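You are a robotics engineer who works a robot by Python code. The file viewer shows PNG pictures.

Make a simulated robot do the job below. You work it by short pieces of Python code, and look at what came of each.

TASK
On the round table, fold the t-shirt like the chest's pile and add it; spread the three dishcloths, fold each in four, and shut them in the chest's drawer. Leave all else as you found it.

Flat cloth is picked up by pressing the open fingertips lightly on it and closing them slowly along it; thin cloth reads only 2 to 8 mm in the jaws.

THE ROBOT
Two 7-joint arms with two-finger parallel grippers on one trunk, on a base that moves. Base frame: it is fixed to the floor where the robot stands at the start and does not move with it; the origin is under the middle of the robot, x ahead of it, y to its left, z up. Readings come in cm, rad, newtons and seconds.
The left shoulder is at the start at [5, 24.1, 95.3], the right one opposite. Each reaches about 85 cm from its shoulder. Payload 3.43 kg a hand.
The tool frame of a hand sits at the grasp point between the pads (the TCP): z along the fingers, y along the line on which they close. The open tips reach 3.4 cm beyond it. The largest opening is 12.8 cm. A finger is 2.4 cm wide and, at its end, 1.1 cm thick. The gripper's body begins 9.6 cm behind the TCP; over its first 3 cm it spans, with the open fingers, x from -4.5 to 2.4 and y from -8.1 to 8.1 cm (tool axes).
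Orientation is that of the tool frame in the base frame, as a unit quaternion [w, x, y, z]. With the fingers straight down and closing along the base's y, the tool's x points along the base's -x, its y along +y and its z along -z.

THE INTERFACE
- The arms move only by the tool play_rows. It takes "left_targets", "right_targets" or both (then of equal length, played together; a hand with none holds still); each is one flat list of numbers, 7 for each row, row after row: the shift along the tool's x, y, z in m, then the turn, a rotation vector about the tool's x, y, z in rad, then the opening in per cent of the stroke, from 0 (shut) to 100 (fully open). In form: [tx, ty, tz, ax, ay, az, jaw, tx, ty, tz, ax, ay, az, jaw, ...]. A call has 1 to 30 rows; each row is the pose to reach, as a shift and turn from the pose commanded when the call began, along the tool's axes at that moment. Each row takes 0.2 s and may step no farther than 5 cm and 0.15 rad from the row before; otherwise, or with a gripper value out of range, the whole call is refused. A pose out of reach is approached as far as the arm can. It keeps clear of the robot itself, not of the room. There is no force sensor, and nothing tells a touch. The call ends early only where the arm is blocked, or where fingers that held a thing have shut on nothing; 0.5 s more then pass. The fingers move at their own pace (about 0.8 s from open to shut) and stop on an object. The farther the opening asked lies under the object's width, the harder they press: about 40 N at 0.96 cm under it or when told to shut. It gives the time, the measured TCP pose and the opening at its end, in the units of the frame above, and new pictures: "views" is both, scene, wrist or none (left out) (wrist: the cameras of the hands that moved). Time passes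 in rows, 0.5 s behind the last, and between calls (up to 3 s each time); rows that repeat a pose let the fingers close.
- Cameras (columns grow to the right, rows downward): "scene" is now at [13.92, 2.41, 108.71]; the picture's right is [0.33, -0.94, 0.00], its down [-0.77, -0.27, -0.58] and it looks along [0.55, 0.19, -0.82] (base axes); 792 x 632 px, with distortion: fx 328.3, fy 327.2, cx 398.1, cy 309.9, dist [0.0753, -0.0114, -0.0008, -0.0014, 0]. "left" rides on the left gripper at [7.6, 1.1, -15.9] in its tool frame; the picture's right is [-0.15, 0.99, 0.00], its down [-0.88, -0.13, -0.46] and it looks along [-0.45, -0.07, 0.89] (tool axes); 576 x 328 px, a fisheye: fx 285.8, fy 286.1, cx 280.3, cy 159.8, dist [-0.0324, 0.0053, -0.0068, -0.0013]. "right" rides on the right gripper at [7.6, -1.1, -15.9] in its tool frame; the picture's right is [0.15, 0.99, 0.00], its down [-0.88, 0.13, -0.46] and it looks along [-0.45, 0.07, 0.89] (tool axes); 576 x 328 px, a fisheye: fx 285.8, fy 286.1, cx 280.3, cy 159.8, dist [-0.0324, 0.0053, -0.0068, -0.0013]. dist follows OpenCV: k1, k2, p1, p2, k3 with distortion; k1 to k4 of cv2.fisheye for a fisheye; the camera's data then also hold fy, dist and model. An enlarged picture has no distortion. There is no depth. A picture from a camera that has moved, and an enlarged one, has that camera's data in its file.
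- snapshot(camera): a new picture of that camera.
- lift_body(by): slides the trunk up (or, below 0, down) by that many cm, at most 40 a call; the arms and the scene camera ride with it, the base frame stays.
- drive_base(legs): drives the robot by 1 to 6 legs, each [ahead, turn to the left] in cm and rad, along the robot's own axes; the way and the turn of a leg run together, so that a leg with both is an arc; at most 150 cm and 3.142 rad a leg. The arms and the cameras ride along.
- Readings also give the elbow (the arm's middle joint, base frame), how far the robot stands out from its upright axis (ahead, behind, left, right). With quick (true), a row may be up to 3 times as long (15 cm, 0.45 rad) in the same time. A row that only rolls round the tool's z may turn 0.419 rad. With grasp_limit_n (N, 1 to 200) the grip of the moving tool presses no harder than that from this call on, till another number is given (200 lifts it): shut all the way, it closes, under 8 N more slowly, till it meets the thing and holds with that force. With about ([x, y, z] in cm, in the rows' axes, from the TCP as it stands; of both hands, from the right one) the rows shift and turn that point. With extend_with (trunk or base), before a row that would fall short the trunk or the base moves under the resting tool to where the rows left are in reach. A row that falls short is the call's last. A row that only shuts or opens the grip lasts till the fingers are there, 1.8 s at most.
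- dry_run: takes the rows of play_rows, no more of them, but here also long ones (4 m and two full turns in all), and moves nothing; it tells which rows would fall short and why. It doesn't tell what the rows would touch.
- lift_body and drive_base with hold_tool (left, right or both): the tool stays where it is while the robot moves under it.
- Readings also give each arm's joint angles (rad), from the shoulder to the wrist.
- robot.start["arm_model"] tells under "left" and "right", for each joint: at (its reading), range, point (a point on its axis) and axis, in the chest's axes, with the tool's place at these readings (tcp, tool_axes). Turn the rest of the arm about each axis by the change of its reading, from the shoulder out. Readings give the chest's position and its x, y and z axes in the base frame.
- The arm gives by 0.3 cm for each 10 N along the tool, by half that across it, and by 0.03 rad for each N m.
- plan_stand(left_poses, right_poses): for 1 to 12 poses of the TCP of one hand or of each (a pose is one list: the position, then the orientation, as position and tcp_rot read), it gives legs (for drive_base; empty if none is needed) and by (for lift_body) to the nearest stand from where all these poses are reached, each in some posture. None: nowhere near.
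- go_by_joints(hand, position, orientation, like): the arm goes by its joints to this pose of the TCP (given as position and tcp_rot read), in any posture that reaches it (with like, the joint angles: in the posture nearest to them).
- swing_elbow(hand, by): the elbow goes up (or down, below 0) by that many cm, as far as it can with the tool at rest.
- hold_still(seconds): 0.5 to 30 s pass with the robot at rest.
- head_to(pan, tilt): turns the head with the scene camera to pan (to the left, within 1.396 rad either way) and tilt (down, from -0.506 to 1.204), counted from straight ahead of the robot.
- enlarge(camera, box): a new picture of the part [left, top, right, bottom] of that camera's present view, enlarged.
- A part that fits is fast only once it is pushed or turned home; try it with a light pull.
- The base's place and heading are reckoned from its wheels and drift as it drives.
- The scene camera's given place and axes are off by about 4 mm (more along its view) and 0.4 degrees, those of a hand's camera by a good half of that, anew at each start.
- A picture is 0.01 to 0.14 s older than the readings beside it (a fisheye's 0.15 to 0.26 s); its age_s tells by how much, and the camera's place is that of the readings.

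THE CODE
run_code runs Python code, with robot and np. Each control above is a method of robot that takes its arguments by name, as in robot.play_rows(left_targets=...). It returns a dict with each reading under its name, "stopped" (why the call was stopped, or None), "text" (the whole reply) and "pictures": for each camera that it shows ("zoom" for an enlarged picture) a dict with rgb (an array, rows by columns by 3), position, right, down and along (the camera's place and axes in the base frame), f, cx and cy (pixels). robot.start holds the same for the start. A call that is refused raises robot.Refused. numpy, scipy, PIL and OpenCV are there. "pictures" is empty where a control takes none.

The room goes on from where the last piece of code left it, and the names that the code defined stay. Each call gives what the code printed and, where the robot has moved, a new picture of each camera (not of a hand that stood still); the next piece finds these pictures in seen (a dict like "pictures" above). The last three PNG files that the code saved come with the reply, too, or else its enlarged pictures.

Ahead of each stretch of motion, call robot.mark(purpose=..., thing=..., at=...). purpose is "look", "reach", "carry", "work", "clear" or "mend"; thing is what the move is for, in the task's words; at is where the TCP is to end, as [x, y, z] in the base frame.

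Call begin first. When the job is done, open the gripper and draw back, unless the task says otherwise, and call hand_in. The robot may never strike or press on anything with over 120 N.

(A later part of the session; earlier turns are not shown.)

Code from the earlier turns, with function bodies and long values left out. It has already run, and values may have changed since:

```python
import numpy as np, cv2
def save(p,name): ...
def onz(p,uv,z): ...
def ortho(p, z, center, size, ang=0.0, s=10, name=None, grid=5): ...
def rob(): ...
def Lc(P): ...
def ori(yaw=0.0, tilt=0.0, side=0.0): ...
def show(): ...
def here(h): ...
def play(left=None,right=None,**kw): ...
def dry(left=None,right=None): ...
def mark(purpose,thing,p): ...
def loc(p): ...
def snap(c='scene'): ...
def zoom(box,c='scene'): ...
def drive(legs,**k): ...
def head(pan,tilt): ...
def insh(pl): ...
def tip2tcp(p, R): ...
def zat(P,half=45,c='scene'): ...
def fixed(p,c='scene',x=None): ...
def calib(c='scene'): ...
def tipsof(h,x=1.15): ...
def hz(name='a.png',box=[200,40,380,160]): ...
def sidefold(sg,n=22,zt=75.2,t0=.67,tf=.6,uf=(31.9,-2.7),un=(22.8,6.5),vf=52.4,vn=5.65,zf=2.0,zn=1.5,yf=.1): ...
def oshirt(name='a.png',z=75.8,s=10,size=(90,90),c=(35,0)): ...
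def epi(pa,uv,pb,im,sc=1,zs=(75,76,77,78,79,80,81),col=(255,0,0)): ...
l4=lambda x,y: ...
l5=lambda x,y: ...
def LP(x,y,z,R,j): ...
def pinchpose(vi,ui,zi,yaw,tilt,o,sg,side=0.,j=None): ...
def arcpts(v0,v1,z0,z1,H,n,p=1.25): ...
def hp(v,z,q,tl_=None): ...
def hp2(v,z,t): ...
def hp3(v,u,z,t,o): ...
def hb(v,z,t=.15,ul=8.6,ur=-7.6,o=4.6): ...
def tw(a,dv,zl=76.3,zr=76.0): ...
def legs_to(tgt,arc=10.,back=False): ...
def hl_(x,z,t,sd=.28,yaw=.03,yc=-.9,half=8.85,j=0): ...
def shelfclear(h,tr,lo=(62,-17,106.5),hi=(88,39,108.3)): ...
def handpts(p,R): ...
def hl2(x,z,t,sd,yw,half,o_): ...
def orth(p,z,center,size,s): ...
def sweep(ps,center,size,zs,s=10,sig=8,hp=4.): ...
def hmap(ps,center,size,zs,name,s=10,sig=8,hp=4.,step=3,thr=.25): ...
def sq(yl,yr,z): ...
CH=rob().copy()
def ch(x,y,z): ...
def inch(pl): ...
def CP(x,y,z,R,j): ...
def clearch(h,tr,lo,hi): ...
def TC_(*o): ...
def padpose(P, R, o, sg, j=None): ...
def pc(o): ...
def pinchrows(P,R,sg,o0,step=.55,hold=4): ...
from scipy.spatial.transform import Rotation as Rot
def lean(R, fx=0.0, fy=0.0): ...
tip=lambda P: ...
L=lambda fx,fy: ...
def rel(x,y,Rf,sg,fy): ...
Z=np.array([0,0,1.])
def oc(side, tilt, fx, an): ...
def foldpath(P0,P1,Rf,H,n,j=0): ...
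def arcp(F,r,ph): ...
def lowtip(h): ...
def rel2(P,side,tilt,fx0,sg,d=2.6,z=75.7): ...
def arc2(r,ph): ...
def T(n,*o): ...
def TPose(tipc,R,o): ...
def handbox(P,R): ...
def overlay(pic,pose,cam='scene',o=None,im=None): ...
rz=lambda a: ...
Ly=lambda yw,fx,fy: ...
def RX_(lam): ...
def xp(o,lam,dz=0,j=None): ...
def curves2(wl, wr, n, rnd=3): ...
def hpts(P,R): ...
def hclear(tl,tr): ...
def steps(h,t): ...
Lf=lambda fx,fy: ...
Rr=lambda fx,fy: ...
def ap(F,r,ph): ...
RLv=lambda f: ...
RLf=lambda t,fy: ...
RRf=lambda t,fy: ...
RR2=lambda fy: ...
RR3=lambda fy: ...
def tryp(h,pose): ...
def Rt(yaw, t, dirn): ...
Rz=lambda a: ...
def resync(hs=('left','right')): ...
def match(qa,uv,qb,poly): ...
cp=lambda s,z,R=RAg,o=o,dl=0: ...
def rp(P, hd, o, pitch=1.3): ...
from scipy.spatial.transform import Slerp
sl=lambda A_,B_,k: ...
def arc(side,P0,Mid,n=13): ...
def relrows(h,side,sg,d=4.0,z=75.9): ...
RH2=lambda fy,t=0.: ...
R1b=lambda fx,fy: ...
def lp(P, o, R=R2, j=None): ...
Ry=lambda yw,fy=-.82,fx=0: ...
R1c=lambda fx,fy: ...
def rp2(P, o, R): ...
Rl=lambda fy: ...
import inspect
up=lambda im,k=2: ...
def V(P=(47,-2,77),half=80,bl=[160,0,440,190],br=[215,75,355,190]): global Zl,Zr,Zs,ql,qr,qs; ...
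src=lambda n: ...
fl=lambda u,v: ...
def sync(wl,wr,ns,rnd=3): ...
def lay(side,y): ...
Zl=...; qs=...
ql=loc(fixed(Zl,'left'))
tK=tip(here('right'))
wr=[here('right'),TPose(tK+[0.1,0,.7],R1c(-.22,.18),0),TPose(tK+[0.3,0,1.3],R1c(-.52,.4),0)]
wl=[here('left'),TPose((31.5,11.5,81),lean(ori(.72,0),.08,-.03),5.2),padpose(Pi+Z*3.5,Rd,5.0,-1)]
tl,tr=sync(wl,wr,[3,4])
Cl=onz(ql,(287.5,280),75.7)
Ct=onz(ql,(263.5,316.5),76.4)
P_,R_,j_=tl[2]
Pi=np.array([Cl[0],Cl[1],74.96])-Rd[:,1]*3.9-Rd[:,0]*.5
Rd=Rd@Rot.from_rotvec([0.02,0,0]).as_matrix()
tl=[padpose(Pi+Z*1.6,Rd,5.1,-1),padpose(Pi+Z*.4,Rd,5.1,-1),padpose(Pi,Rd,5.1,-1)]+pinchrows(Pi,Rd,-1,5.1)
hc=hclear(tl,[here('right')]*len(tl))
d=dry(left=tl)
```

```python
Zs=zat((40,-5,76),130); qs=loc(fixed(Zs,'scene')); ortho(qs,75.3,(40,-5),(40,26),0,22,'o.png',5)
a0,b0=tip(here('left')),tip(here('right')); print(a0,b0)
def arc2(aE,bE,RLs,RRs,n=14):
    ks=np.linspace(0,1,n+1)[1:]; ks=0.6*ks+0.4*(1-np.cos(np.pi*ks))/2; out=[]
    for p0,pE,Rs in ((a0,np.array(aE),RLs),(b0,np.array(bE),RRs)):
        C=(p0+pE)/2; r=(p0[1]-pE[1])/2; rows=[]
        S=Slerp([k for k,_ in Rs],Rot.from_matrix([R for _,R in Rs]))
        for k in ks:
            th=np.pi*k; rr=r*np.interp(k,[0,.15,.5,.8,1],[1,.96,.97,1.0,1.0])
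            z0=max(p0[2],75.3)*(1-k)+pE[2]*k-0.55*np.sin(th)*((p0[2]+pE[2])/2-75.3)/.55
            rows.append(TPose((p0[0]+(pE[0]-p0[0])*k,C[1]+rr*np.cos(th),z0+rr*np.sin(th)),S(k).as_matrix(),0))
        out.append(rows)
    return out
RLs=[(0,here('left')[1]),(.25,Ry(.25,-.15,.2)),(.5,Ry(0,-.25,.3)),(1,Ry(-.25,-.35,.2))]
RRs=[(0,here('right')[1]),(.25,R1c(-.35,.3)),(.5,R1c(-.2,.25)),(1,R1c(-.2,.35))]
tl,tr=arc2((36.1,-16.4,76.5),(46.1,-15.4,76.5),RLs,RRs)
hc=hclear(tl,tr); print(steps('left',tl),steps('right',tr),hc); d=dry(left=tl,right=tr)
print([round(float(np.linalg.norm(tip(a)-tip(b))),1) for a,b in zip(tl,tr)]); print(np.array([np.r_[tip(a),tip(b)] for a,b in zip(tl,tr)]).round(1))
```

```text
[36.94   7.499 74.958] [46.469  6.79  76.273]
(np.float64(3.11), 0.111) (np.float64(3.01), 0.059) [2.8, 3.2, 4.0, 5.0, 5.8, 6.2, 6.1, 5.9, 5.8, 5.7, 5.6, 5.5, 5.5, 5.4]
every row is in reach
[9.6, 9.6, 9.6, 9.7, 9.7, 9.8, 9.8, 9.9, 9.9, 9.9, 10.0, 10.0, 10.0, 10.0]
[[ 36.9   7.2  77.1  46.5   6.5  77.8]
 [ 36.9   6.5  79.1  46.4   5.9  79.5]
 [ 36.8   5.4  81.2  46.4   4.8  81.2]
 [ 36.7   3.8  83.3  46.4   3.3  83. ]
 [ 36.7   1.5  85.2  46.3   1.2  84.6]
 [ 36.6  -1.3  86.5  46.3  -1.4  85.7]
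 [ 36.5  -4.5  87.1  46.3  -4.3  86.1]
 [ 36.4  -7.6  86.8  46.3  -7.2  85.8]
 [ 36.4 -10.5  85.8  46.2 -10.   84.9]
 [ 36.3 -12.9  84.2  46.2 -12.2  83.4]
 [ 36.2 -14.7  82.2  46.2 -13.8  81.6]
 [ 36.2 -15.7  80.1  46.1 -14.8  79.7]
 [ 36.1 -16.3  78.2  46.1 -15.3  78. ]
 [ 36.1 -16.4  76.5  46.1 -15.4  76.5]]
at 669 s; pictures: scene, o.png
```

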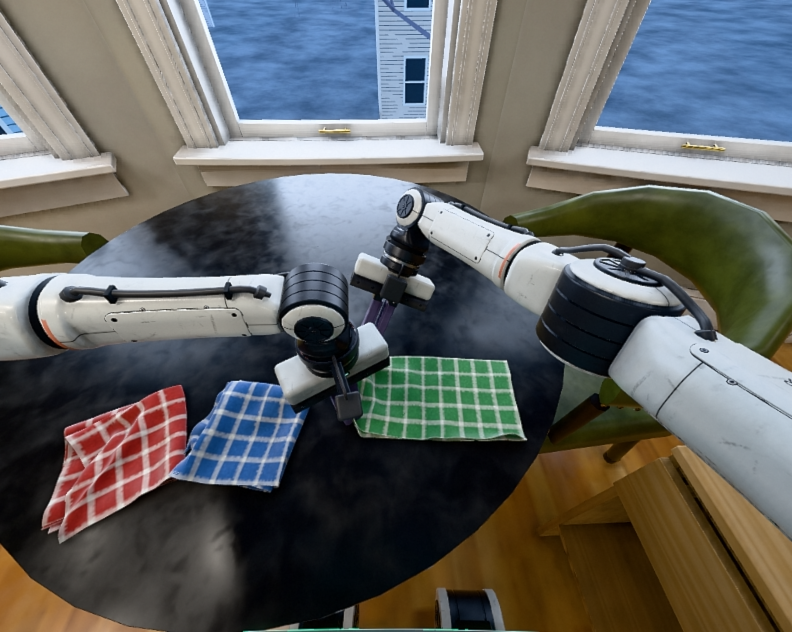

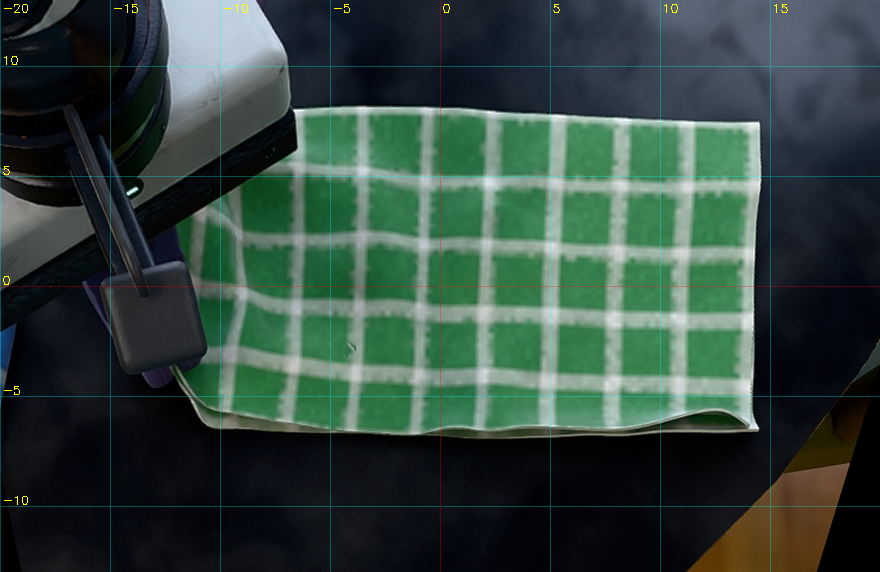

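```python
RLs=[(0,here('left')[1]),(.25,Ry(.25,-.12,.2)),(.5,Ry(0,-.18,.28)),(1,Ry(-.3,-.22,.16))]
RRs=[(0,here('right')[1]),(.25,R1c(-.33,.3)),(.5,R1c(-.16,.22)),(1,R1c(-.14,.35))]
tl,tr=arc2((35.85,-16.3,76.5),(45.9,-15.5,76.5),RLs,RRs)
hc=hclear(tl,tr); print(steps('left',tl),steps('right',tr),hc); d=dry(left=tl,right=tr)
if 'every row' in d['text'] and min(hc)>2.4:
    mark('work','green dishcloth second fold',tl[-1][0]); r=play(left=tl,right=tr); show()
    V((40,-12,76),70,bl=[170,30,390,250],br=[170,30,390,250])
```

```text
(np.float64(3.13), 0.108) (np.float64(3.04), 0.066) [2.7, 3.1, 3.8, 4.7, 5.4, 5.5, 5.2, 4.9, 4.6, 4.4, 4.2, 3.8, 3.6, 3.4]
every row is in reach
left loc [ 35.361 -15.566  79.83 ] err [ 0.049 -0.005  0.055] rerr 0.003 open 0.39 q [1.337, -0.086, -1.679, 1.625, 1.134, -1.309, 1.466] elb [ 34.524  19.424 105.2  ]
right loc [ 46.247 -16.594  79.67 ] err [-0.118  0.068  0.009] rerr 0.006 open 0.48 q [1.251, 0.77, -1.456, 1.56, 1.7, -1.321, -2.414] elb [ 27.17  -44.355 105.4  ]
t 671.9 rob [ 5.8   35.4    1.162] chest z 112.56 out [59.0, 28.0, 30.0, 51.0]
at 672 s; pictures: scene, right, left, a.png, b.png, c.png
```

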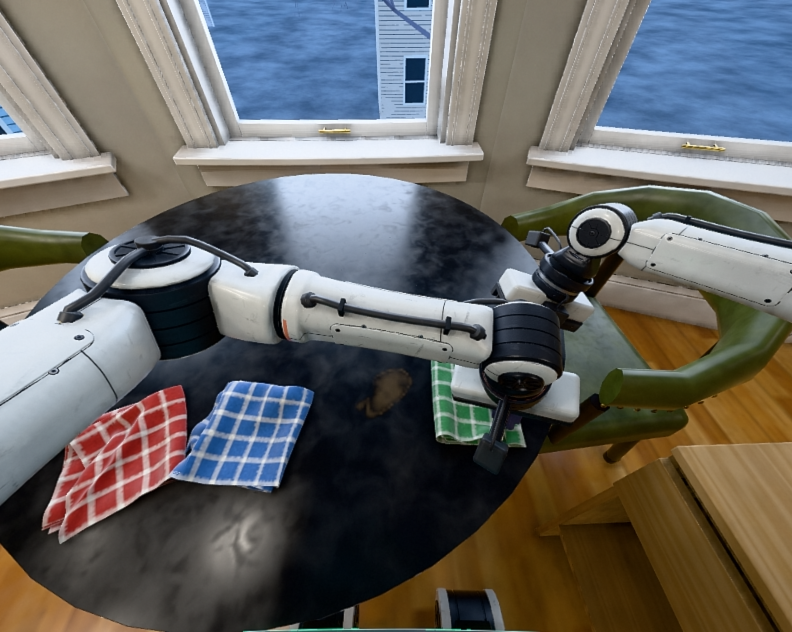

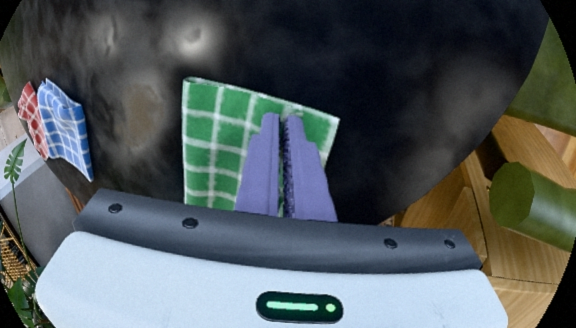

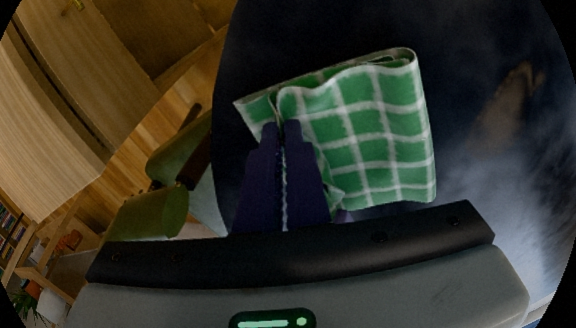

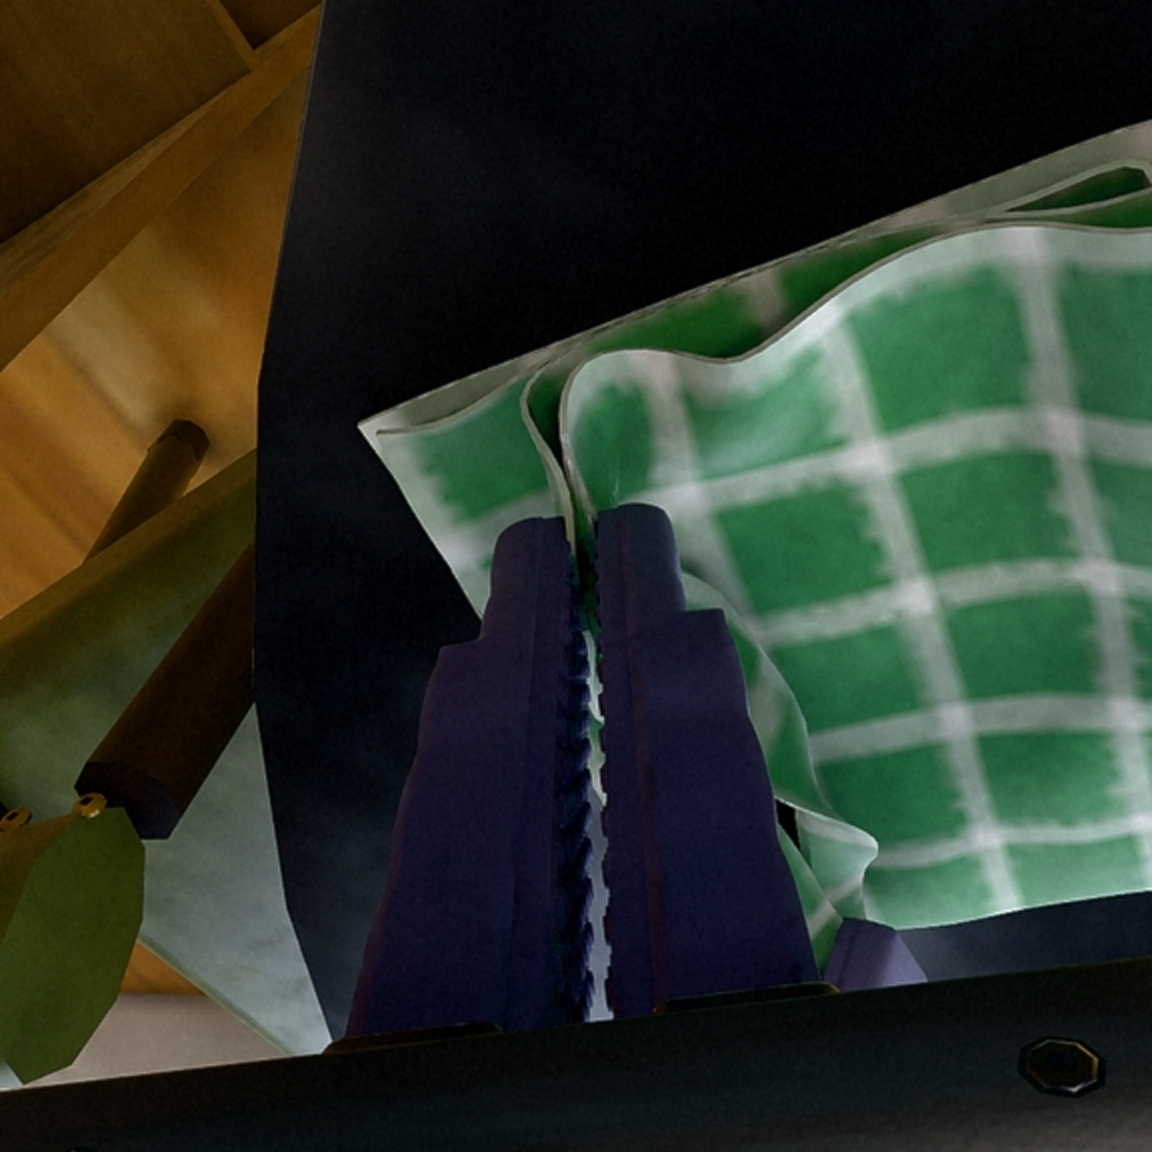

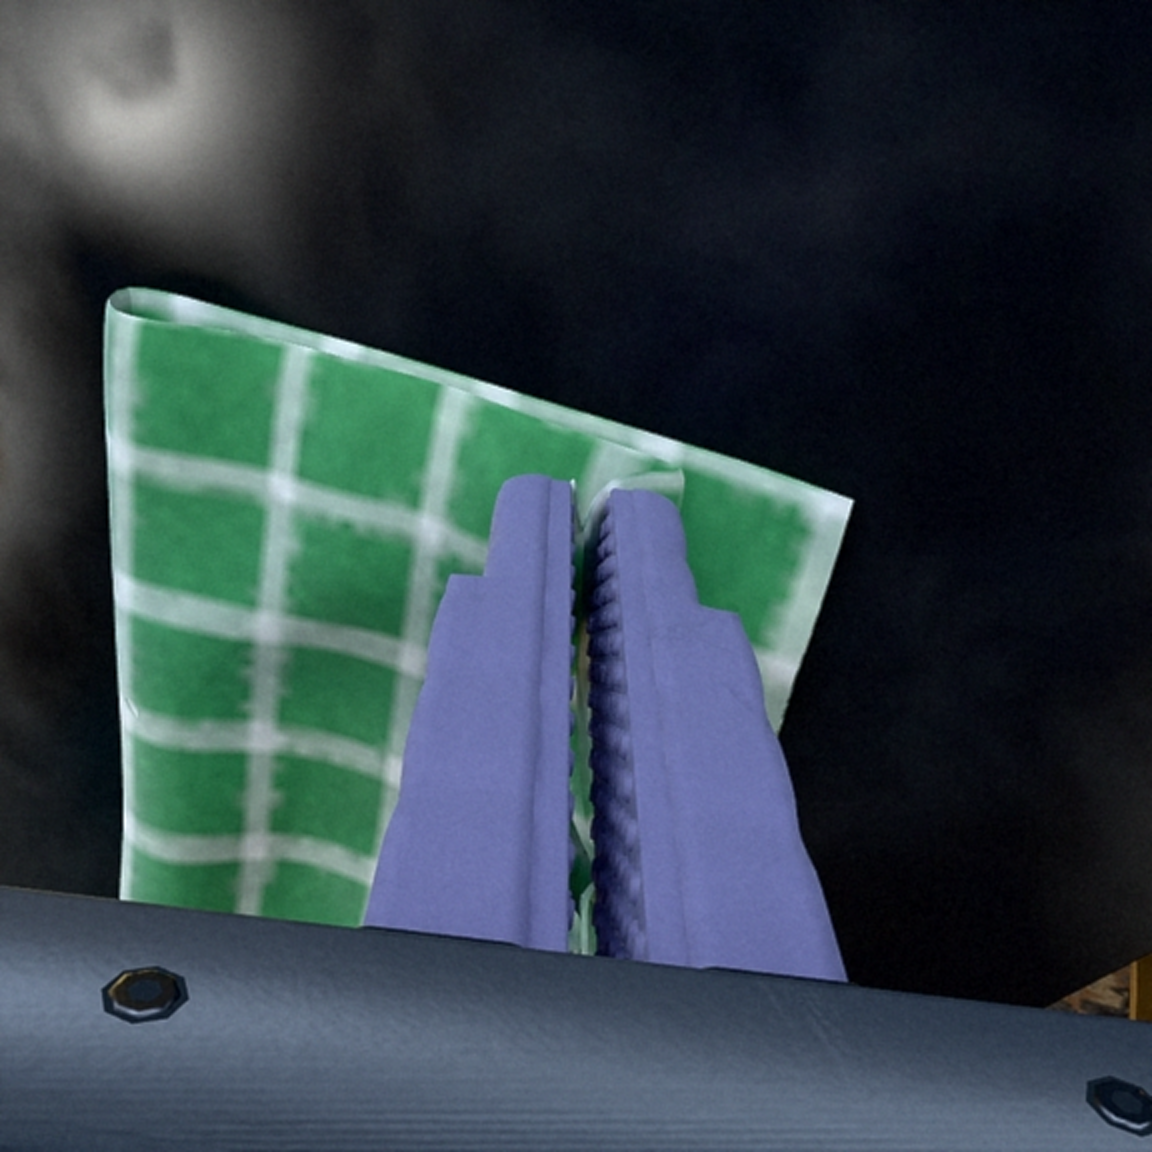

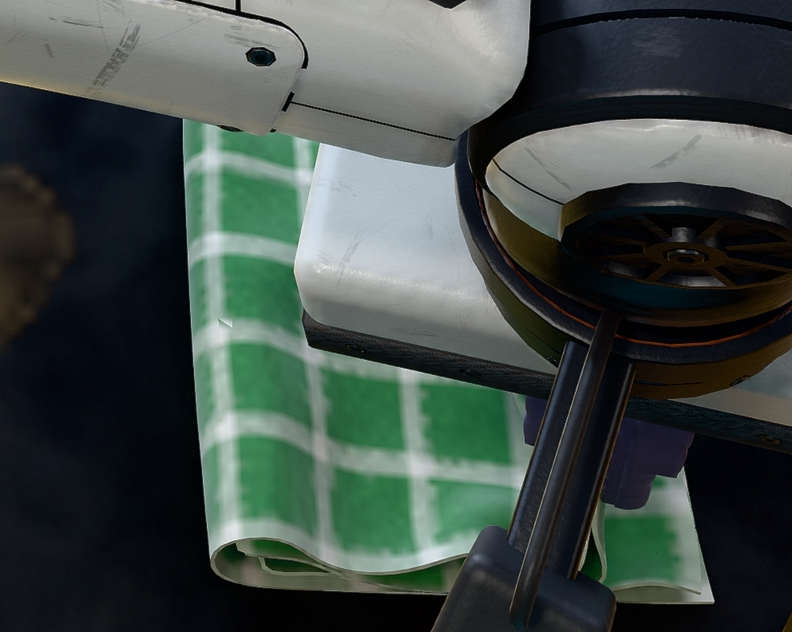

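```python
b0=tip(here('left')); c0=tip(here('right')); print(b0,c0)
RLa=lambda fy,fx=.16:Ry(-.3,fy,fx)
tl=[lp(b0+[0,.1,0],1.4,RLa(-.2)),lp(b0+[0,0,-.15],2.5,RLa(-.18)),lp(b0+[-.25,-1.1,-.35],2.8,RLa(-.18)),lp(b0+[-.7,-2.7,-.4],2.8,RLa(-.22)),lp(b0+[-1.1,-4.3,-.4],2.8,RLa(-.28)),lp(b0+[-1.3,-5.3,0],2.8,RLa(-.33)),lp(b0+[-1.4,-5.2,2.2],3,RLa(-.38))]
tr=[rp2(c0+[0,0,0],1.4,R1c(-.13,.24)),rp2(c0+[0,0,-.15],2.7,R1c(-.12,.11)),rp2(c0+[0,-1.1,-.3],3.0,R1c(-.11,.04)),rp2(c0+[0,-2.6,-.35],3.0,R1c(-.1,.03)),rp2(c0+[0,-4.1,-.35],3.0,R1c(-.1,.03)),rp2(c0+[0,-5.5,-.1],3.0,R1c(-.1,.03)),rp2(c0+[0.2,-6,2.2],3.2,R1c(-.1,.06))]
hc=hclear(tl,tr); print(steps('left',tl),steps('right',tr),hc); d=dry(left=tl,right=tr)
if 'every row' in d['text'] and min(hc)>2.25:
    mark('clear','green dishcloth',tr[-1][0]); r=play(left=tl,right=tr); show()
    V((40,-12,76),70,bl=[230,30,450,250],br=[130,30,350,250])
```

```text
[ 35.85 -16.3   76.5 ] [ 45.9 -15.5  76.5]
(np.float64(2.25), 0.06) (np.float64(2.36), 0.13) [2.7, 2.3, 1.7, 2.1, 2.9, 3.4, 4.0]
every row is in reach
at 672 s; pictures: scene
```

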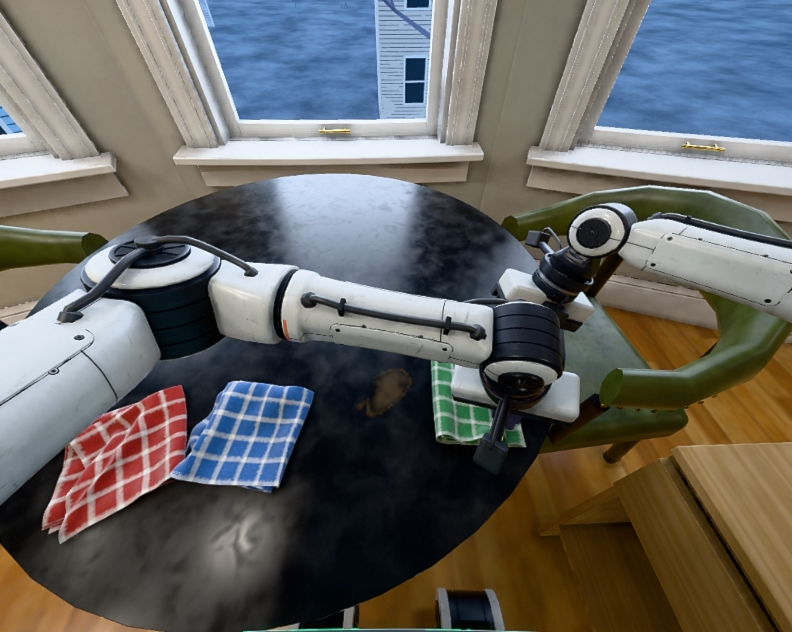

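```python
RLa=lambda fy,yw=-.2,fx=.21:Ry(yw,fy,fx)
tl=[lp(b0+[0,.1,0],1.4,RLa(-.21,-.25,.19)),lp(b0+[0,0,-.1],2.5,RLa(-.19)),lp(b0+[-.25,-1.1,-.25],2.8,RLa(-.18)),lp(b0+[-.7,-2.7,-.3],2.8,RLa(-.22)),lp(b0+[-1.1,-4.3,-.3],2.8,RLa(-.28)),lp(b0+[-1.3,-5.3,0],2.8,RLa(-.33)),lp(b0+[-1.4,-5.2,2.2],3,RLa(-.38))]
tr=[rp2(c0+[0,0,0],1.4,R1c(-.15,.24)),rp2(c0+[0,0,-.1],2.7,R1c(-.16,.11)),rp2(c0+[0,-1.1,-.25],3.0,R1c(-.16,.05)),rp2(c0+[0,-2.6,-.3],3.0,R1c(-.15,.04)),rp2(c0+[0,-4.1,-.3],3.0,R1c(-.14,.04)),rp2(c0+[0,-5.5,-.1],3.0,R1c(-.12,.04)),rp2(c0+[0.2,-6,2.2],3.2,R1c(-.1,.06))]
hc=hclear(tl,tr); print(steps('left',tl),steps('right',tr),hc); d=dry(left=tl,right=tr)
if 'every row' in d['text'] and min(hc)>2.25:
    mark('clear','green dishcloth',tr[-1][0]); r=play(left=tl,right=tr); show()
    V((40,-12,76),70,bl=[230,30,450,250],br=[130,30,350,250])
```

```text
(np.float64(2.25), 0.06) (np.float64(2.37), 0.13) [3.7, 3.9, 3.6, 4.0, 4.6, 4.5, 5.0]
every row is in reach
left loc [ 33.417 -21.618  82.27 ] err [0.008 0.008 0.005] rerr 0.001 open 2.83 q [1.314, -0.173, -1.648, 1.625, 1.011, -1.239, 1.665] elb [ 33.838  16.729 104.7  ]
right loc [ 46.297 -23.275  82.03 ] err [-0.138  0.026  0.049] rerr 0.008 open 3.29 q [1.395, 0.813, -1.545, 1.637, 1.56, -1.501, -2.316] elb [ 27.069 -45.379 108.5  ]
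t 674.0 rob [ 5.8   35.4    1.162] chest z 112.45 out [58.0, 28.0, 30.0, 52.0]
at 674 s; pictures: scene, right, left, a.png, b.png, c.png
```

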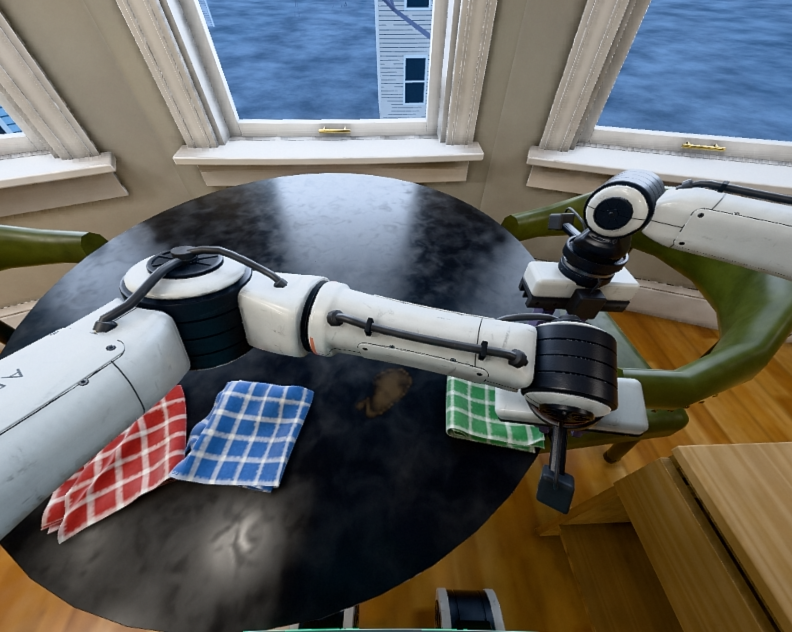

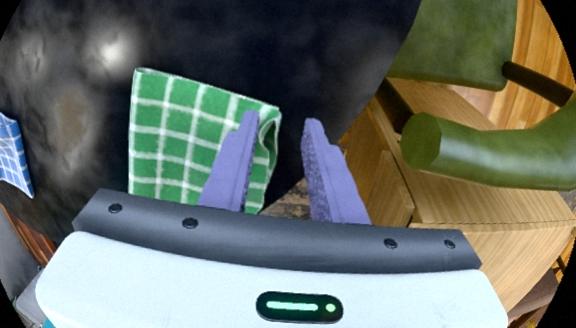

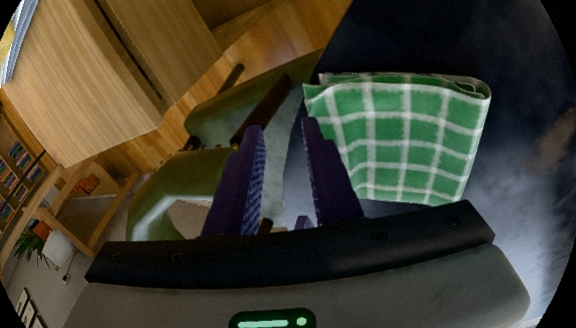

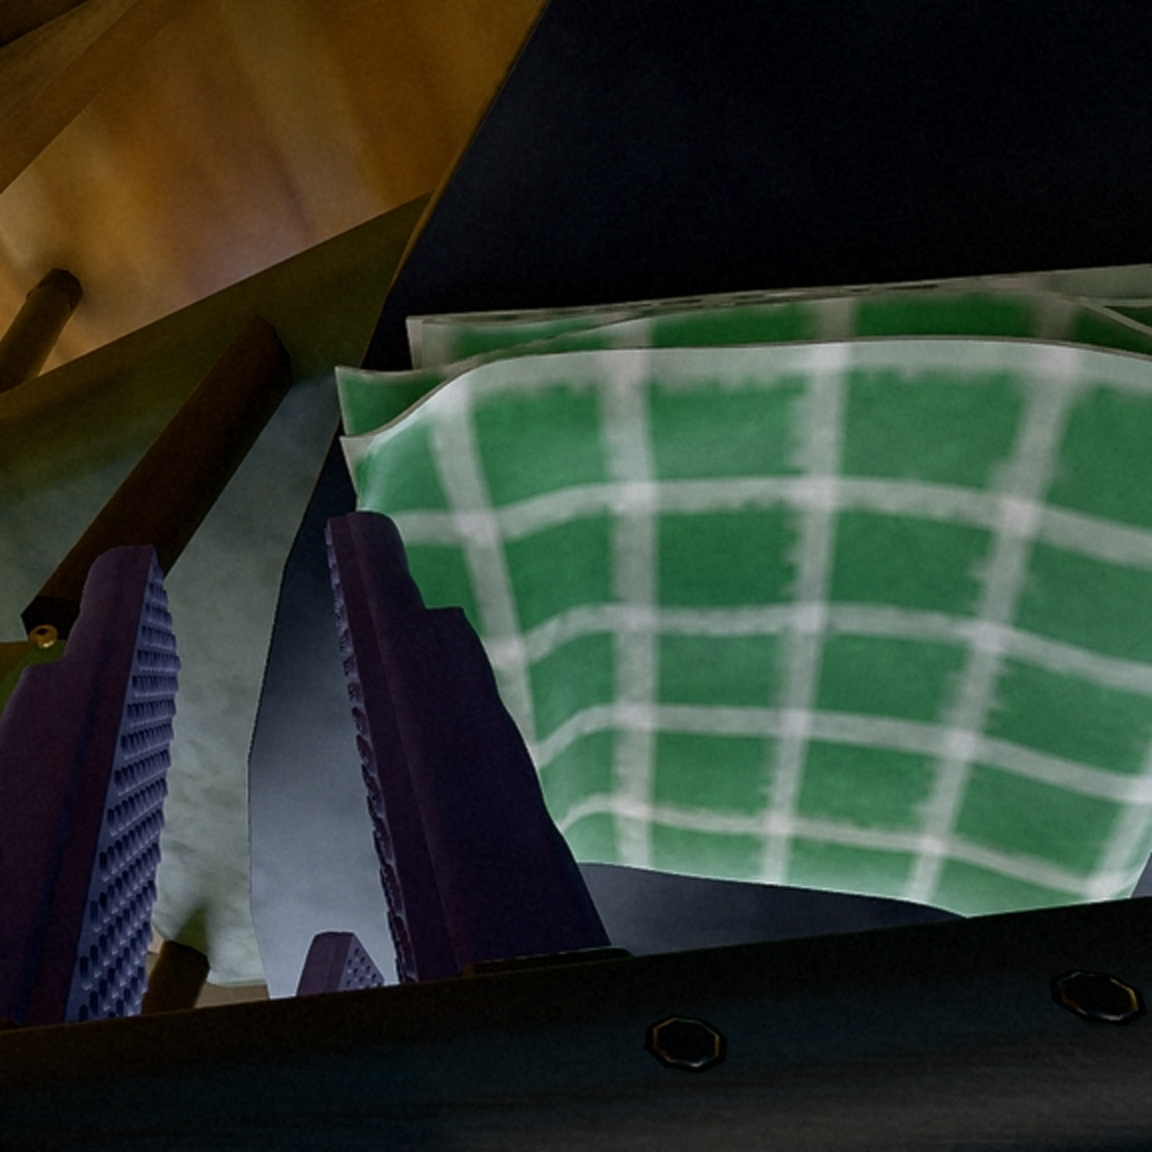

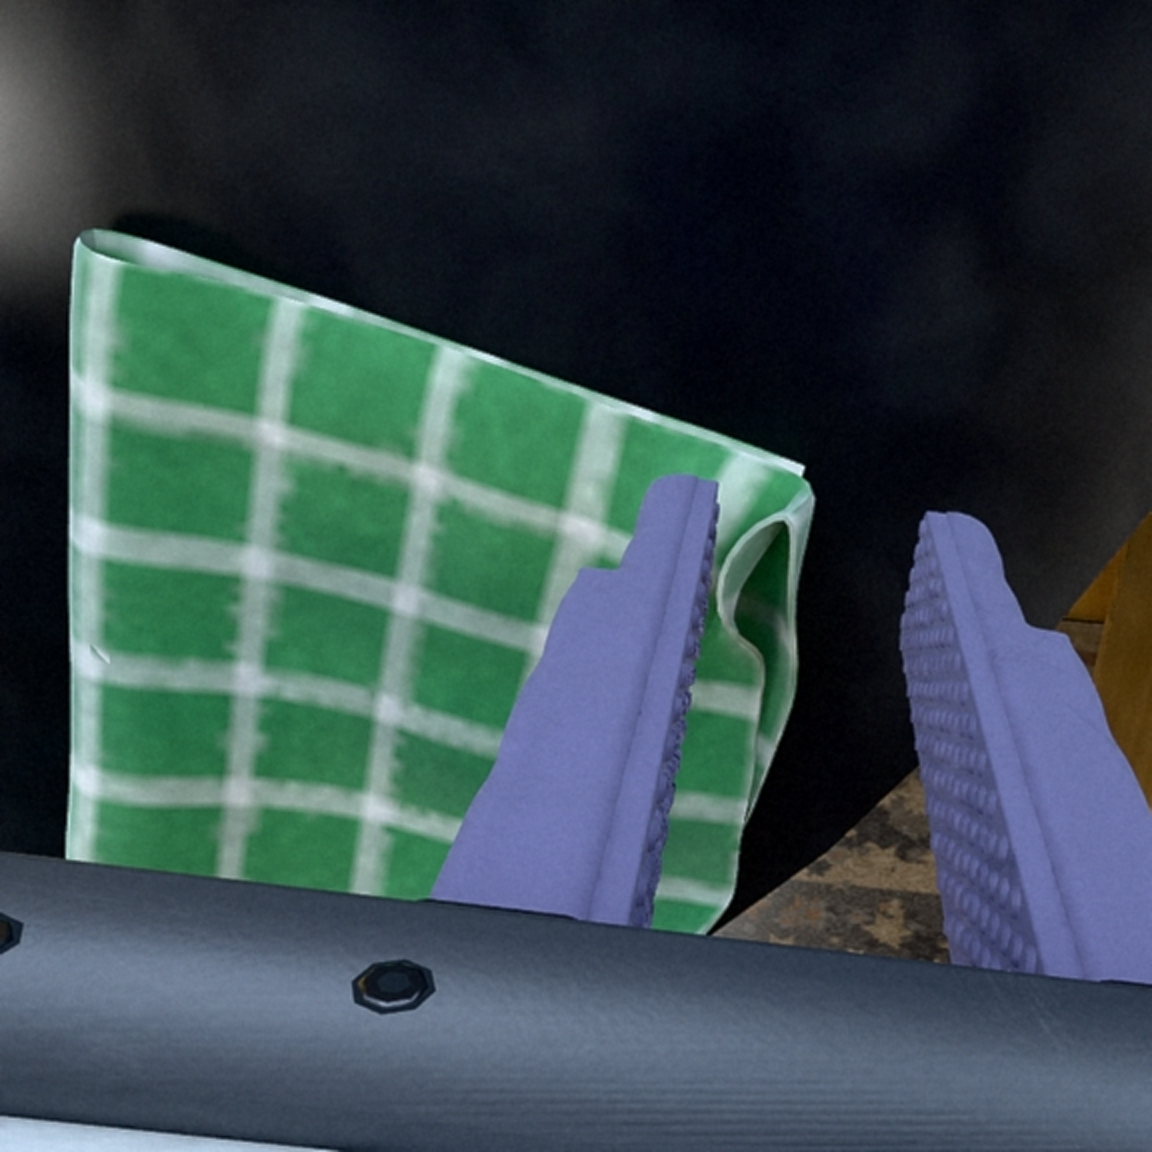

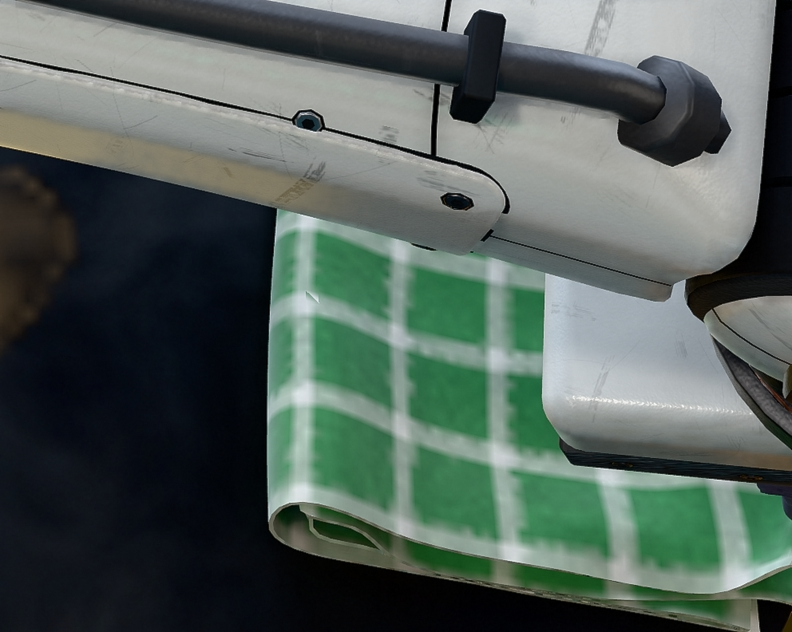

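```python
def Rh(p,hd):  # left hand for the bar: closing axis in the vertical plane of heading hd, tips ahead by p from straight down
    return Rz(hd)@lean(ori(-np.pi/2,0),p,0)
wl=[here('left'),TPose((34,-20.5,84),Ry(-.35,-.36,.2),3),TPose((37,-4,88.5),sl(Ry(-.35,-.36,.2),Rh(.55,-.3),.5),3.2),TPose((42,16,88),Rh(.55,-.3),3.4)]
wr=[here('right'),TPose((46,-24.5,84),R1c(-.08,.08),3.3),TPose((44,-26.5,89),lean(ori(2.8,0),0,.1),3.5),TPose((38,-29,91),lean(ori(2.2,0),.1,.1),3.5)]
tl,tr=sync(wl,wr,[2,6,6])
hc=hclear(tl,tr); print(steps('left',tl),steps('right',tr),hc); d=dry(left=tl,right=tr)
if 'every row' in d['text'] and min(hc)>2.25:
    mark('clear','green dishcloth',tl[-1][0]); r=play(left=tl,right=tr); show()
    Zs=zat((38,10,76),260); qs=loc(fixed(Zs,'scene')); ortho(qs,75.4,(36,12),(80,36),0,14,'o.png',5)
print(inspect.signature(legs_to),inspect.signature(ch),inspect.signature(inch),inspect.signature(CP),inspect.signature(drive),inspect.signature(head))
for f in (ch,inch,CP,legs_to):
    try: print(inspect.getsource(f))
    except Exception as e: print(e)
```

```text
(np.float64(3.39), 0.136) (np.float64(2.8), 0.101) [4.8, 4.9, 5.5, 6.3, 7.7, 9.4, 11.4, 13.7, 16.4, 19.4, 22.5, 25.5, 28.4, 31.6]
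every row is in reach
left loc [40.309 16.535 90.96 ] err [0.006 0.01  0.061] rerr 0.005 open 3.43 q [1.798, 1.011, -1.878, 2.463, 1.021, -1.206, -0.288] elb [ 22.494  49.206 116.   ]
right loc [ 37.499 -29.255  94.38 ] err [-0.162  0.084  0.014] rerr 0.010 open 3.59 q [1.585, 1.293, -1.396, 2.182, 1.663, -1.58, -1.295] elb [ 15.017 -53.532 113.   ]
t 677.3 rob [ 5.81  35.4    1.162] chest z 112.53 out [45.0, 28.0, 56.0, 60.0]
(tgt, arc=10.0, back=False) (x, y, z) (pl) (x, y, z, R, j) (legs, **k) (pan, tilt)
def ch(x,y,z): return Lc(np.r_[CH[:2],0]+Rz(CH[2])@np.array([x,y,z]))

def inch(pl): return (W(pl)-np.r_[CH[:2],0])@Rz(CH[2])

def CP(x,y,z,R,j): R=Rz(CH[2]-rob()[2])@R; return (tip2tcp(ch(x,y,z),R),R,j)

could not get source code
at 677 s; pictures: scene, right, left, o.png
```

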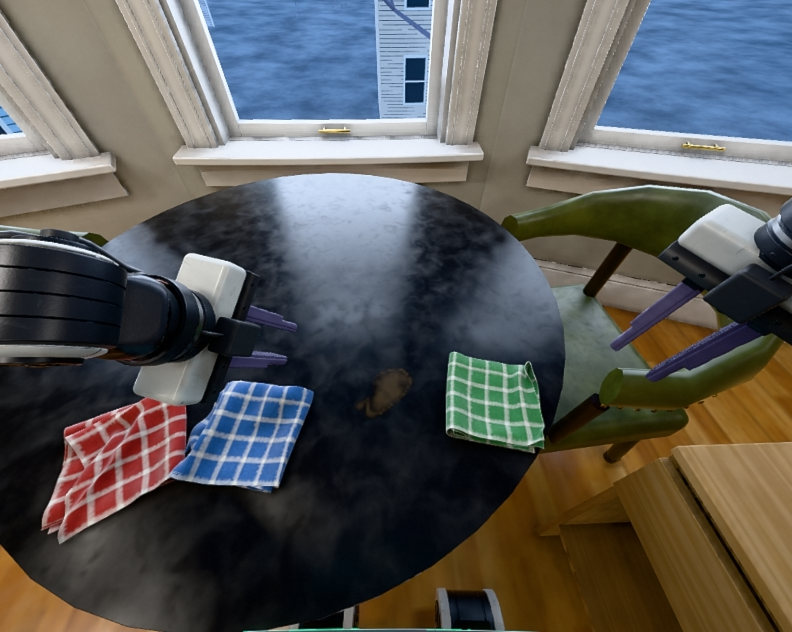

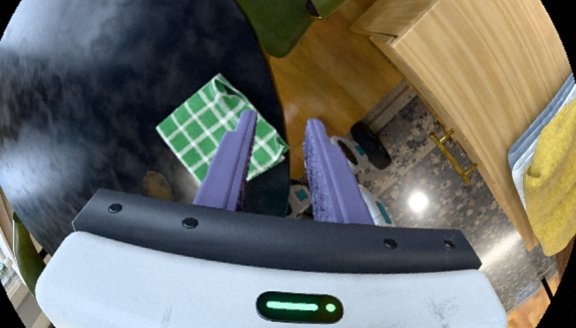

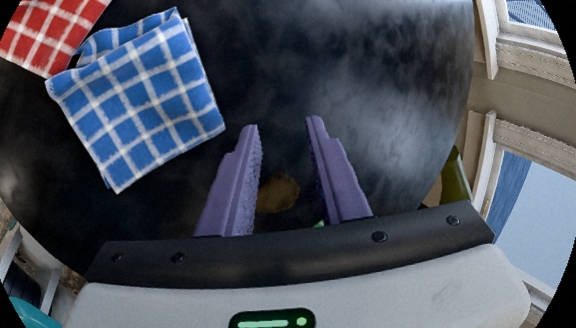

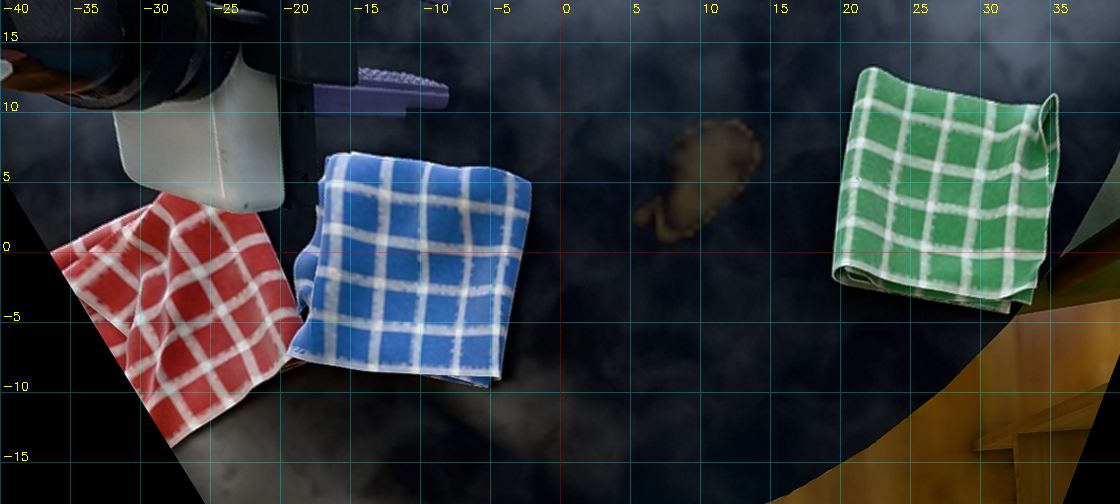

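```python
Z1=zoom([20,365,230,555]); save(Z1['rgb'],'a.png'); q1=loc(fixed(Z1,'scene'))
Z2=zoom([30,0,240,200],'left'); save(up(Z2['rgb']),'b.png')
ortho(q1,75.4,(32,36),(34,28),0,28,'c.png',5)
```

```text
at 677 s; pictures: a.png, b.png, c.png
```

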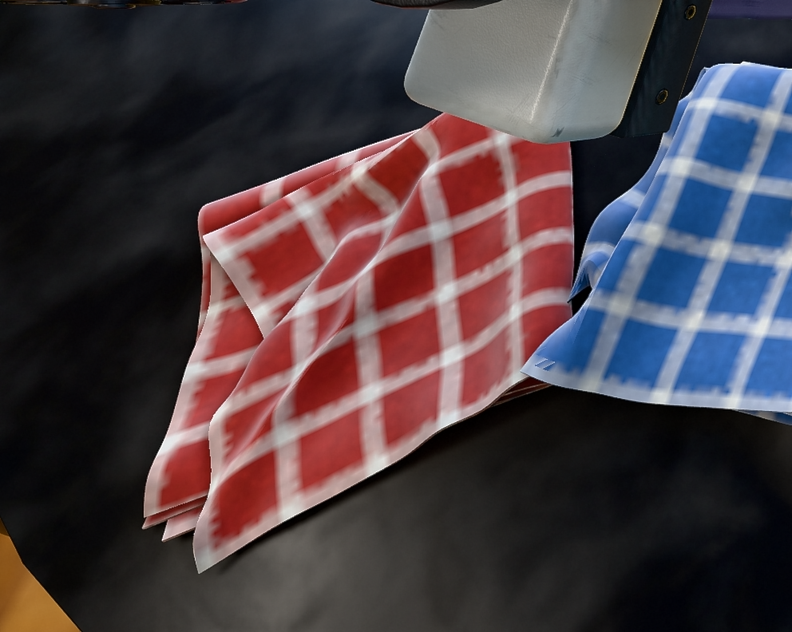

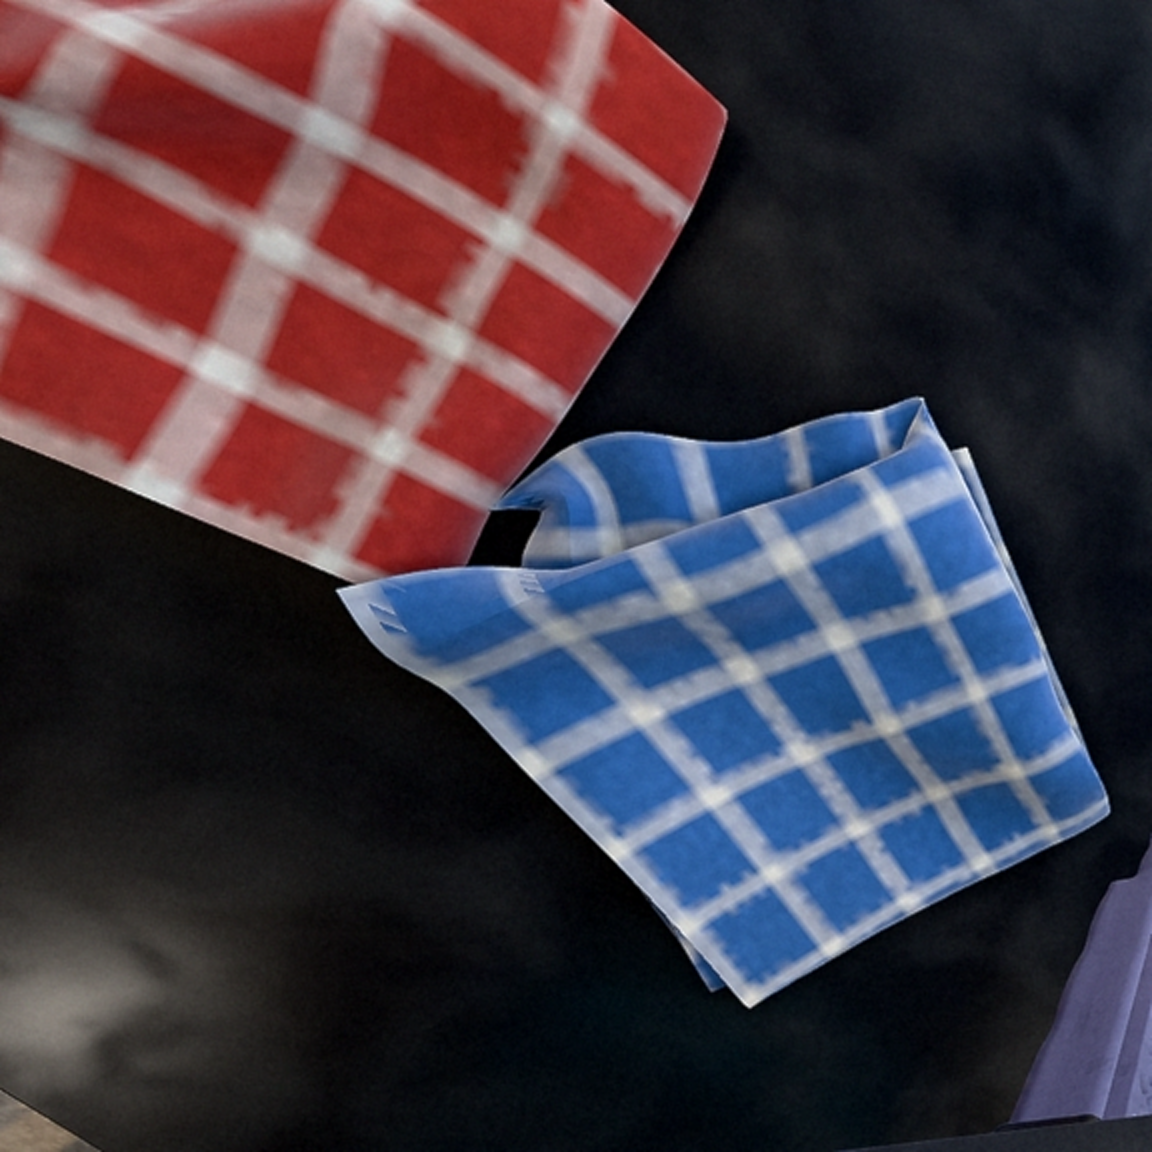

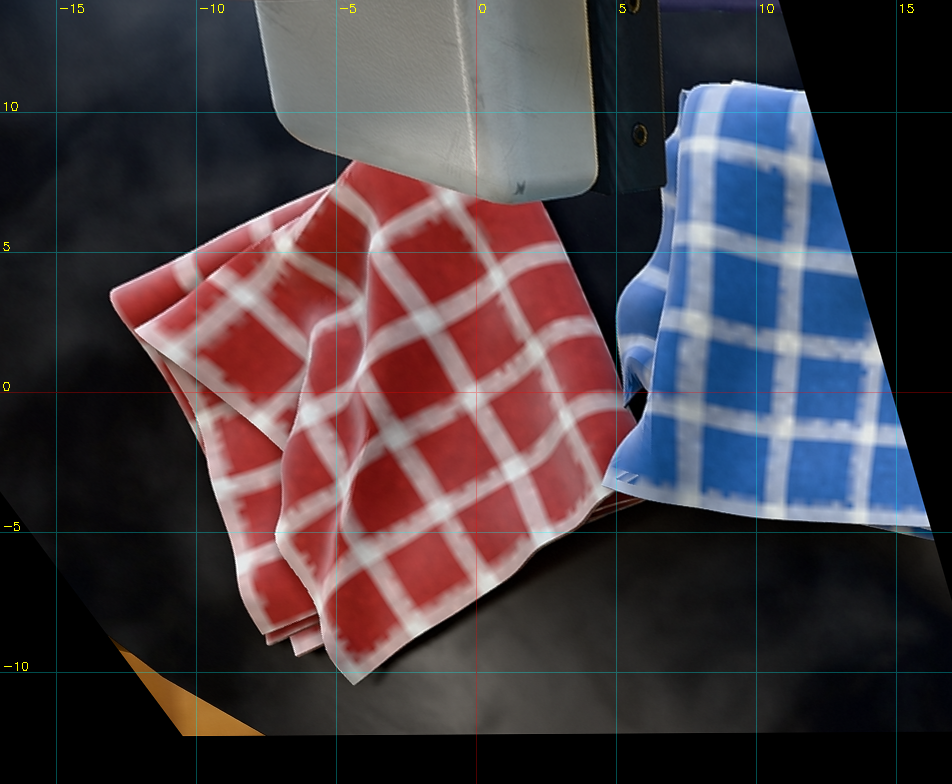

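```python
old=np.array(rob()); Wold=lambda p:np.r_[old[:2],0]+Rz(old[2])@np.array(p,float)
CL={'green':[Wold((48.8,-9.8,75)),Wold((46.3,-22.5,75))],'blue':[Wold((41,14.5,75)),Wold((42.8,28.5,75))],'red':[Wold((41.5,35,75)),Wold((35.3,49,75))]}
mark('reach','chest drawer',Lc(np.r_[CH[:2],0]+Rz(CH[2])@np.array([22,14,90])))
r=drive([[-5,-.15],[-3,-.55],[-13.5,-.48]]); print(r['stopped']); show(); print(inch(np.zeros(3)),rob()[2]-CH[2])
print({k:[Lc(p).round(1) for p in v] for k,v in CL.items()}, ch(36.5,11,62.2))
Zs=zat(ch(38,11,63),130); qs=loc(fixed(Zs,'scene')); save(Zs['rgb'],'a.png')
pl=snap('left'); pr=snap('right'); save(np.hstack([pl['rgb'],pr['rgb']]),'b.png')
```

```text
None
left loc [40.618 17.076 90.91 ] err [0. 0. 0.] rerr 0.000 open 3.43 q [1.794, 1.012, -1.876, 2.463, 1.019, -1.204, -0.29] elb [ 22.693  49.716 115.9  ]
right loc [ 38.05  -28.759  94.36 ] err [0. 0. 0.] rerr 0.000 open 3.59 q [1.581, 1.29, -1.395, 2.176, 1.663, -1.581, -1.3] elb [ 15.618 -53.052 113.   ]
t 681.5 rob [-11.94   25.29   -0.009] chest z 112.53 out [45.0, 28.0, 56.0, 60.0]
[-15.924  -6.385   0.   ] 0.307
{'green': [array([45.7, 51.4, 75. ]), array([56.4, 44.2, 75. ])], 'blue': [array([20.3, 53.7, 75. ]), array([ 8.1, 60.8, 75. ])], 'red': [array([ 1.6, 62.1, 75. ]), array([-13.7,  61.9,  75. ])]} [55.227  0.729 62.2  ]
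at 682 s; pictures: scene, right, left, a.png, b.png
```

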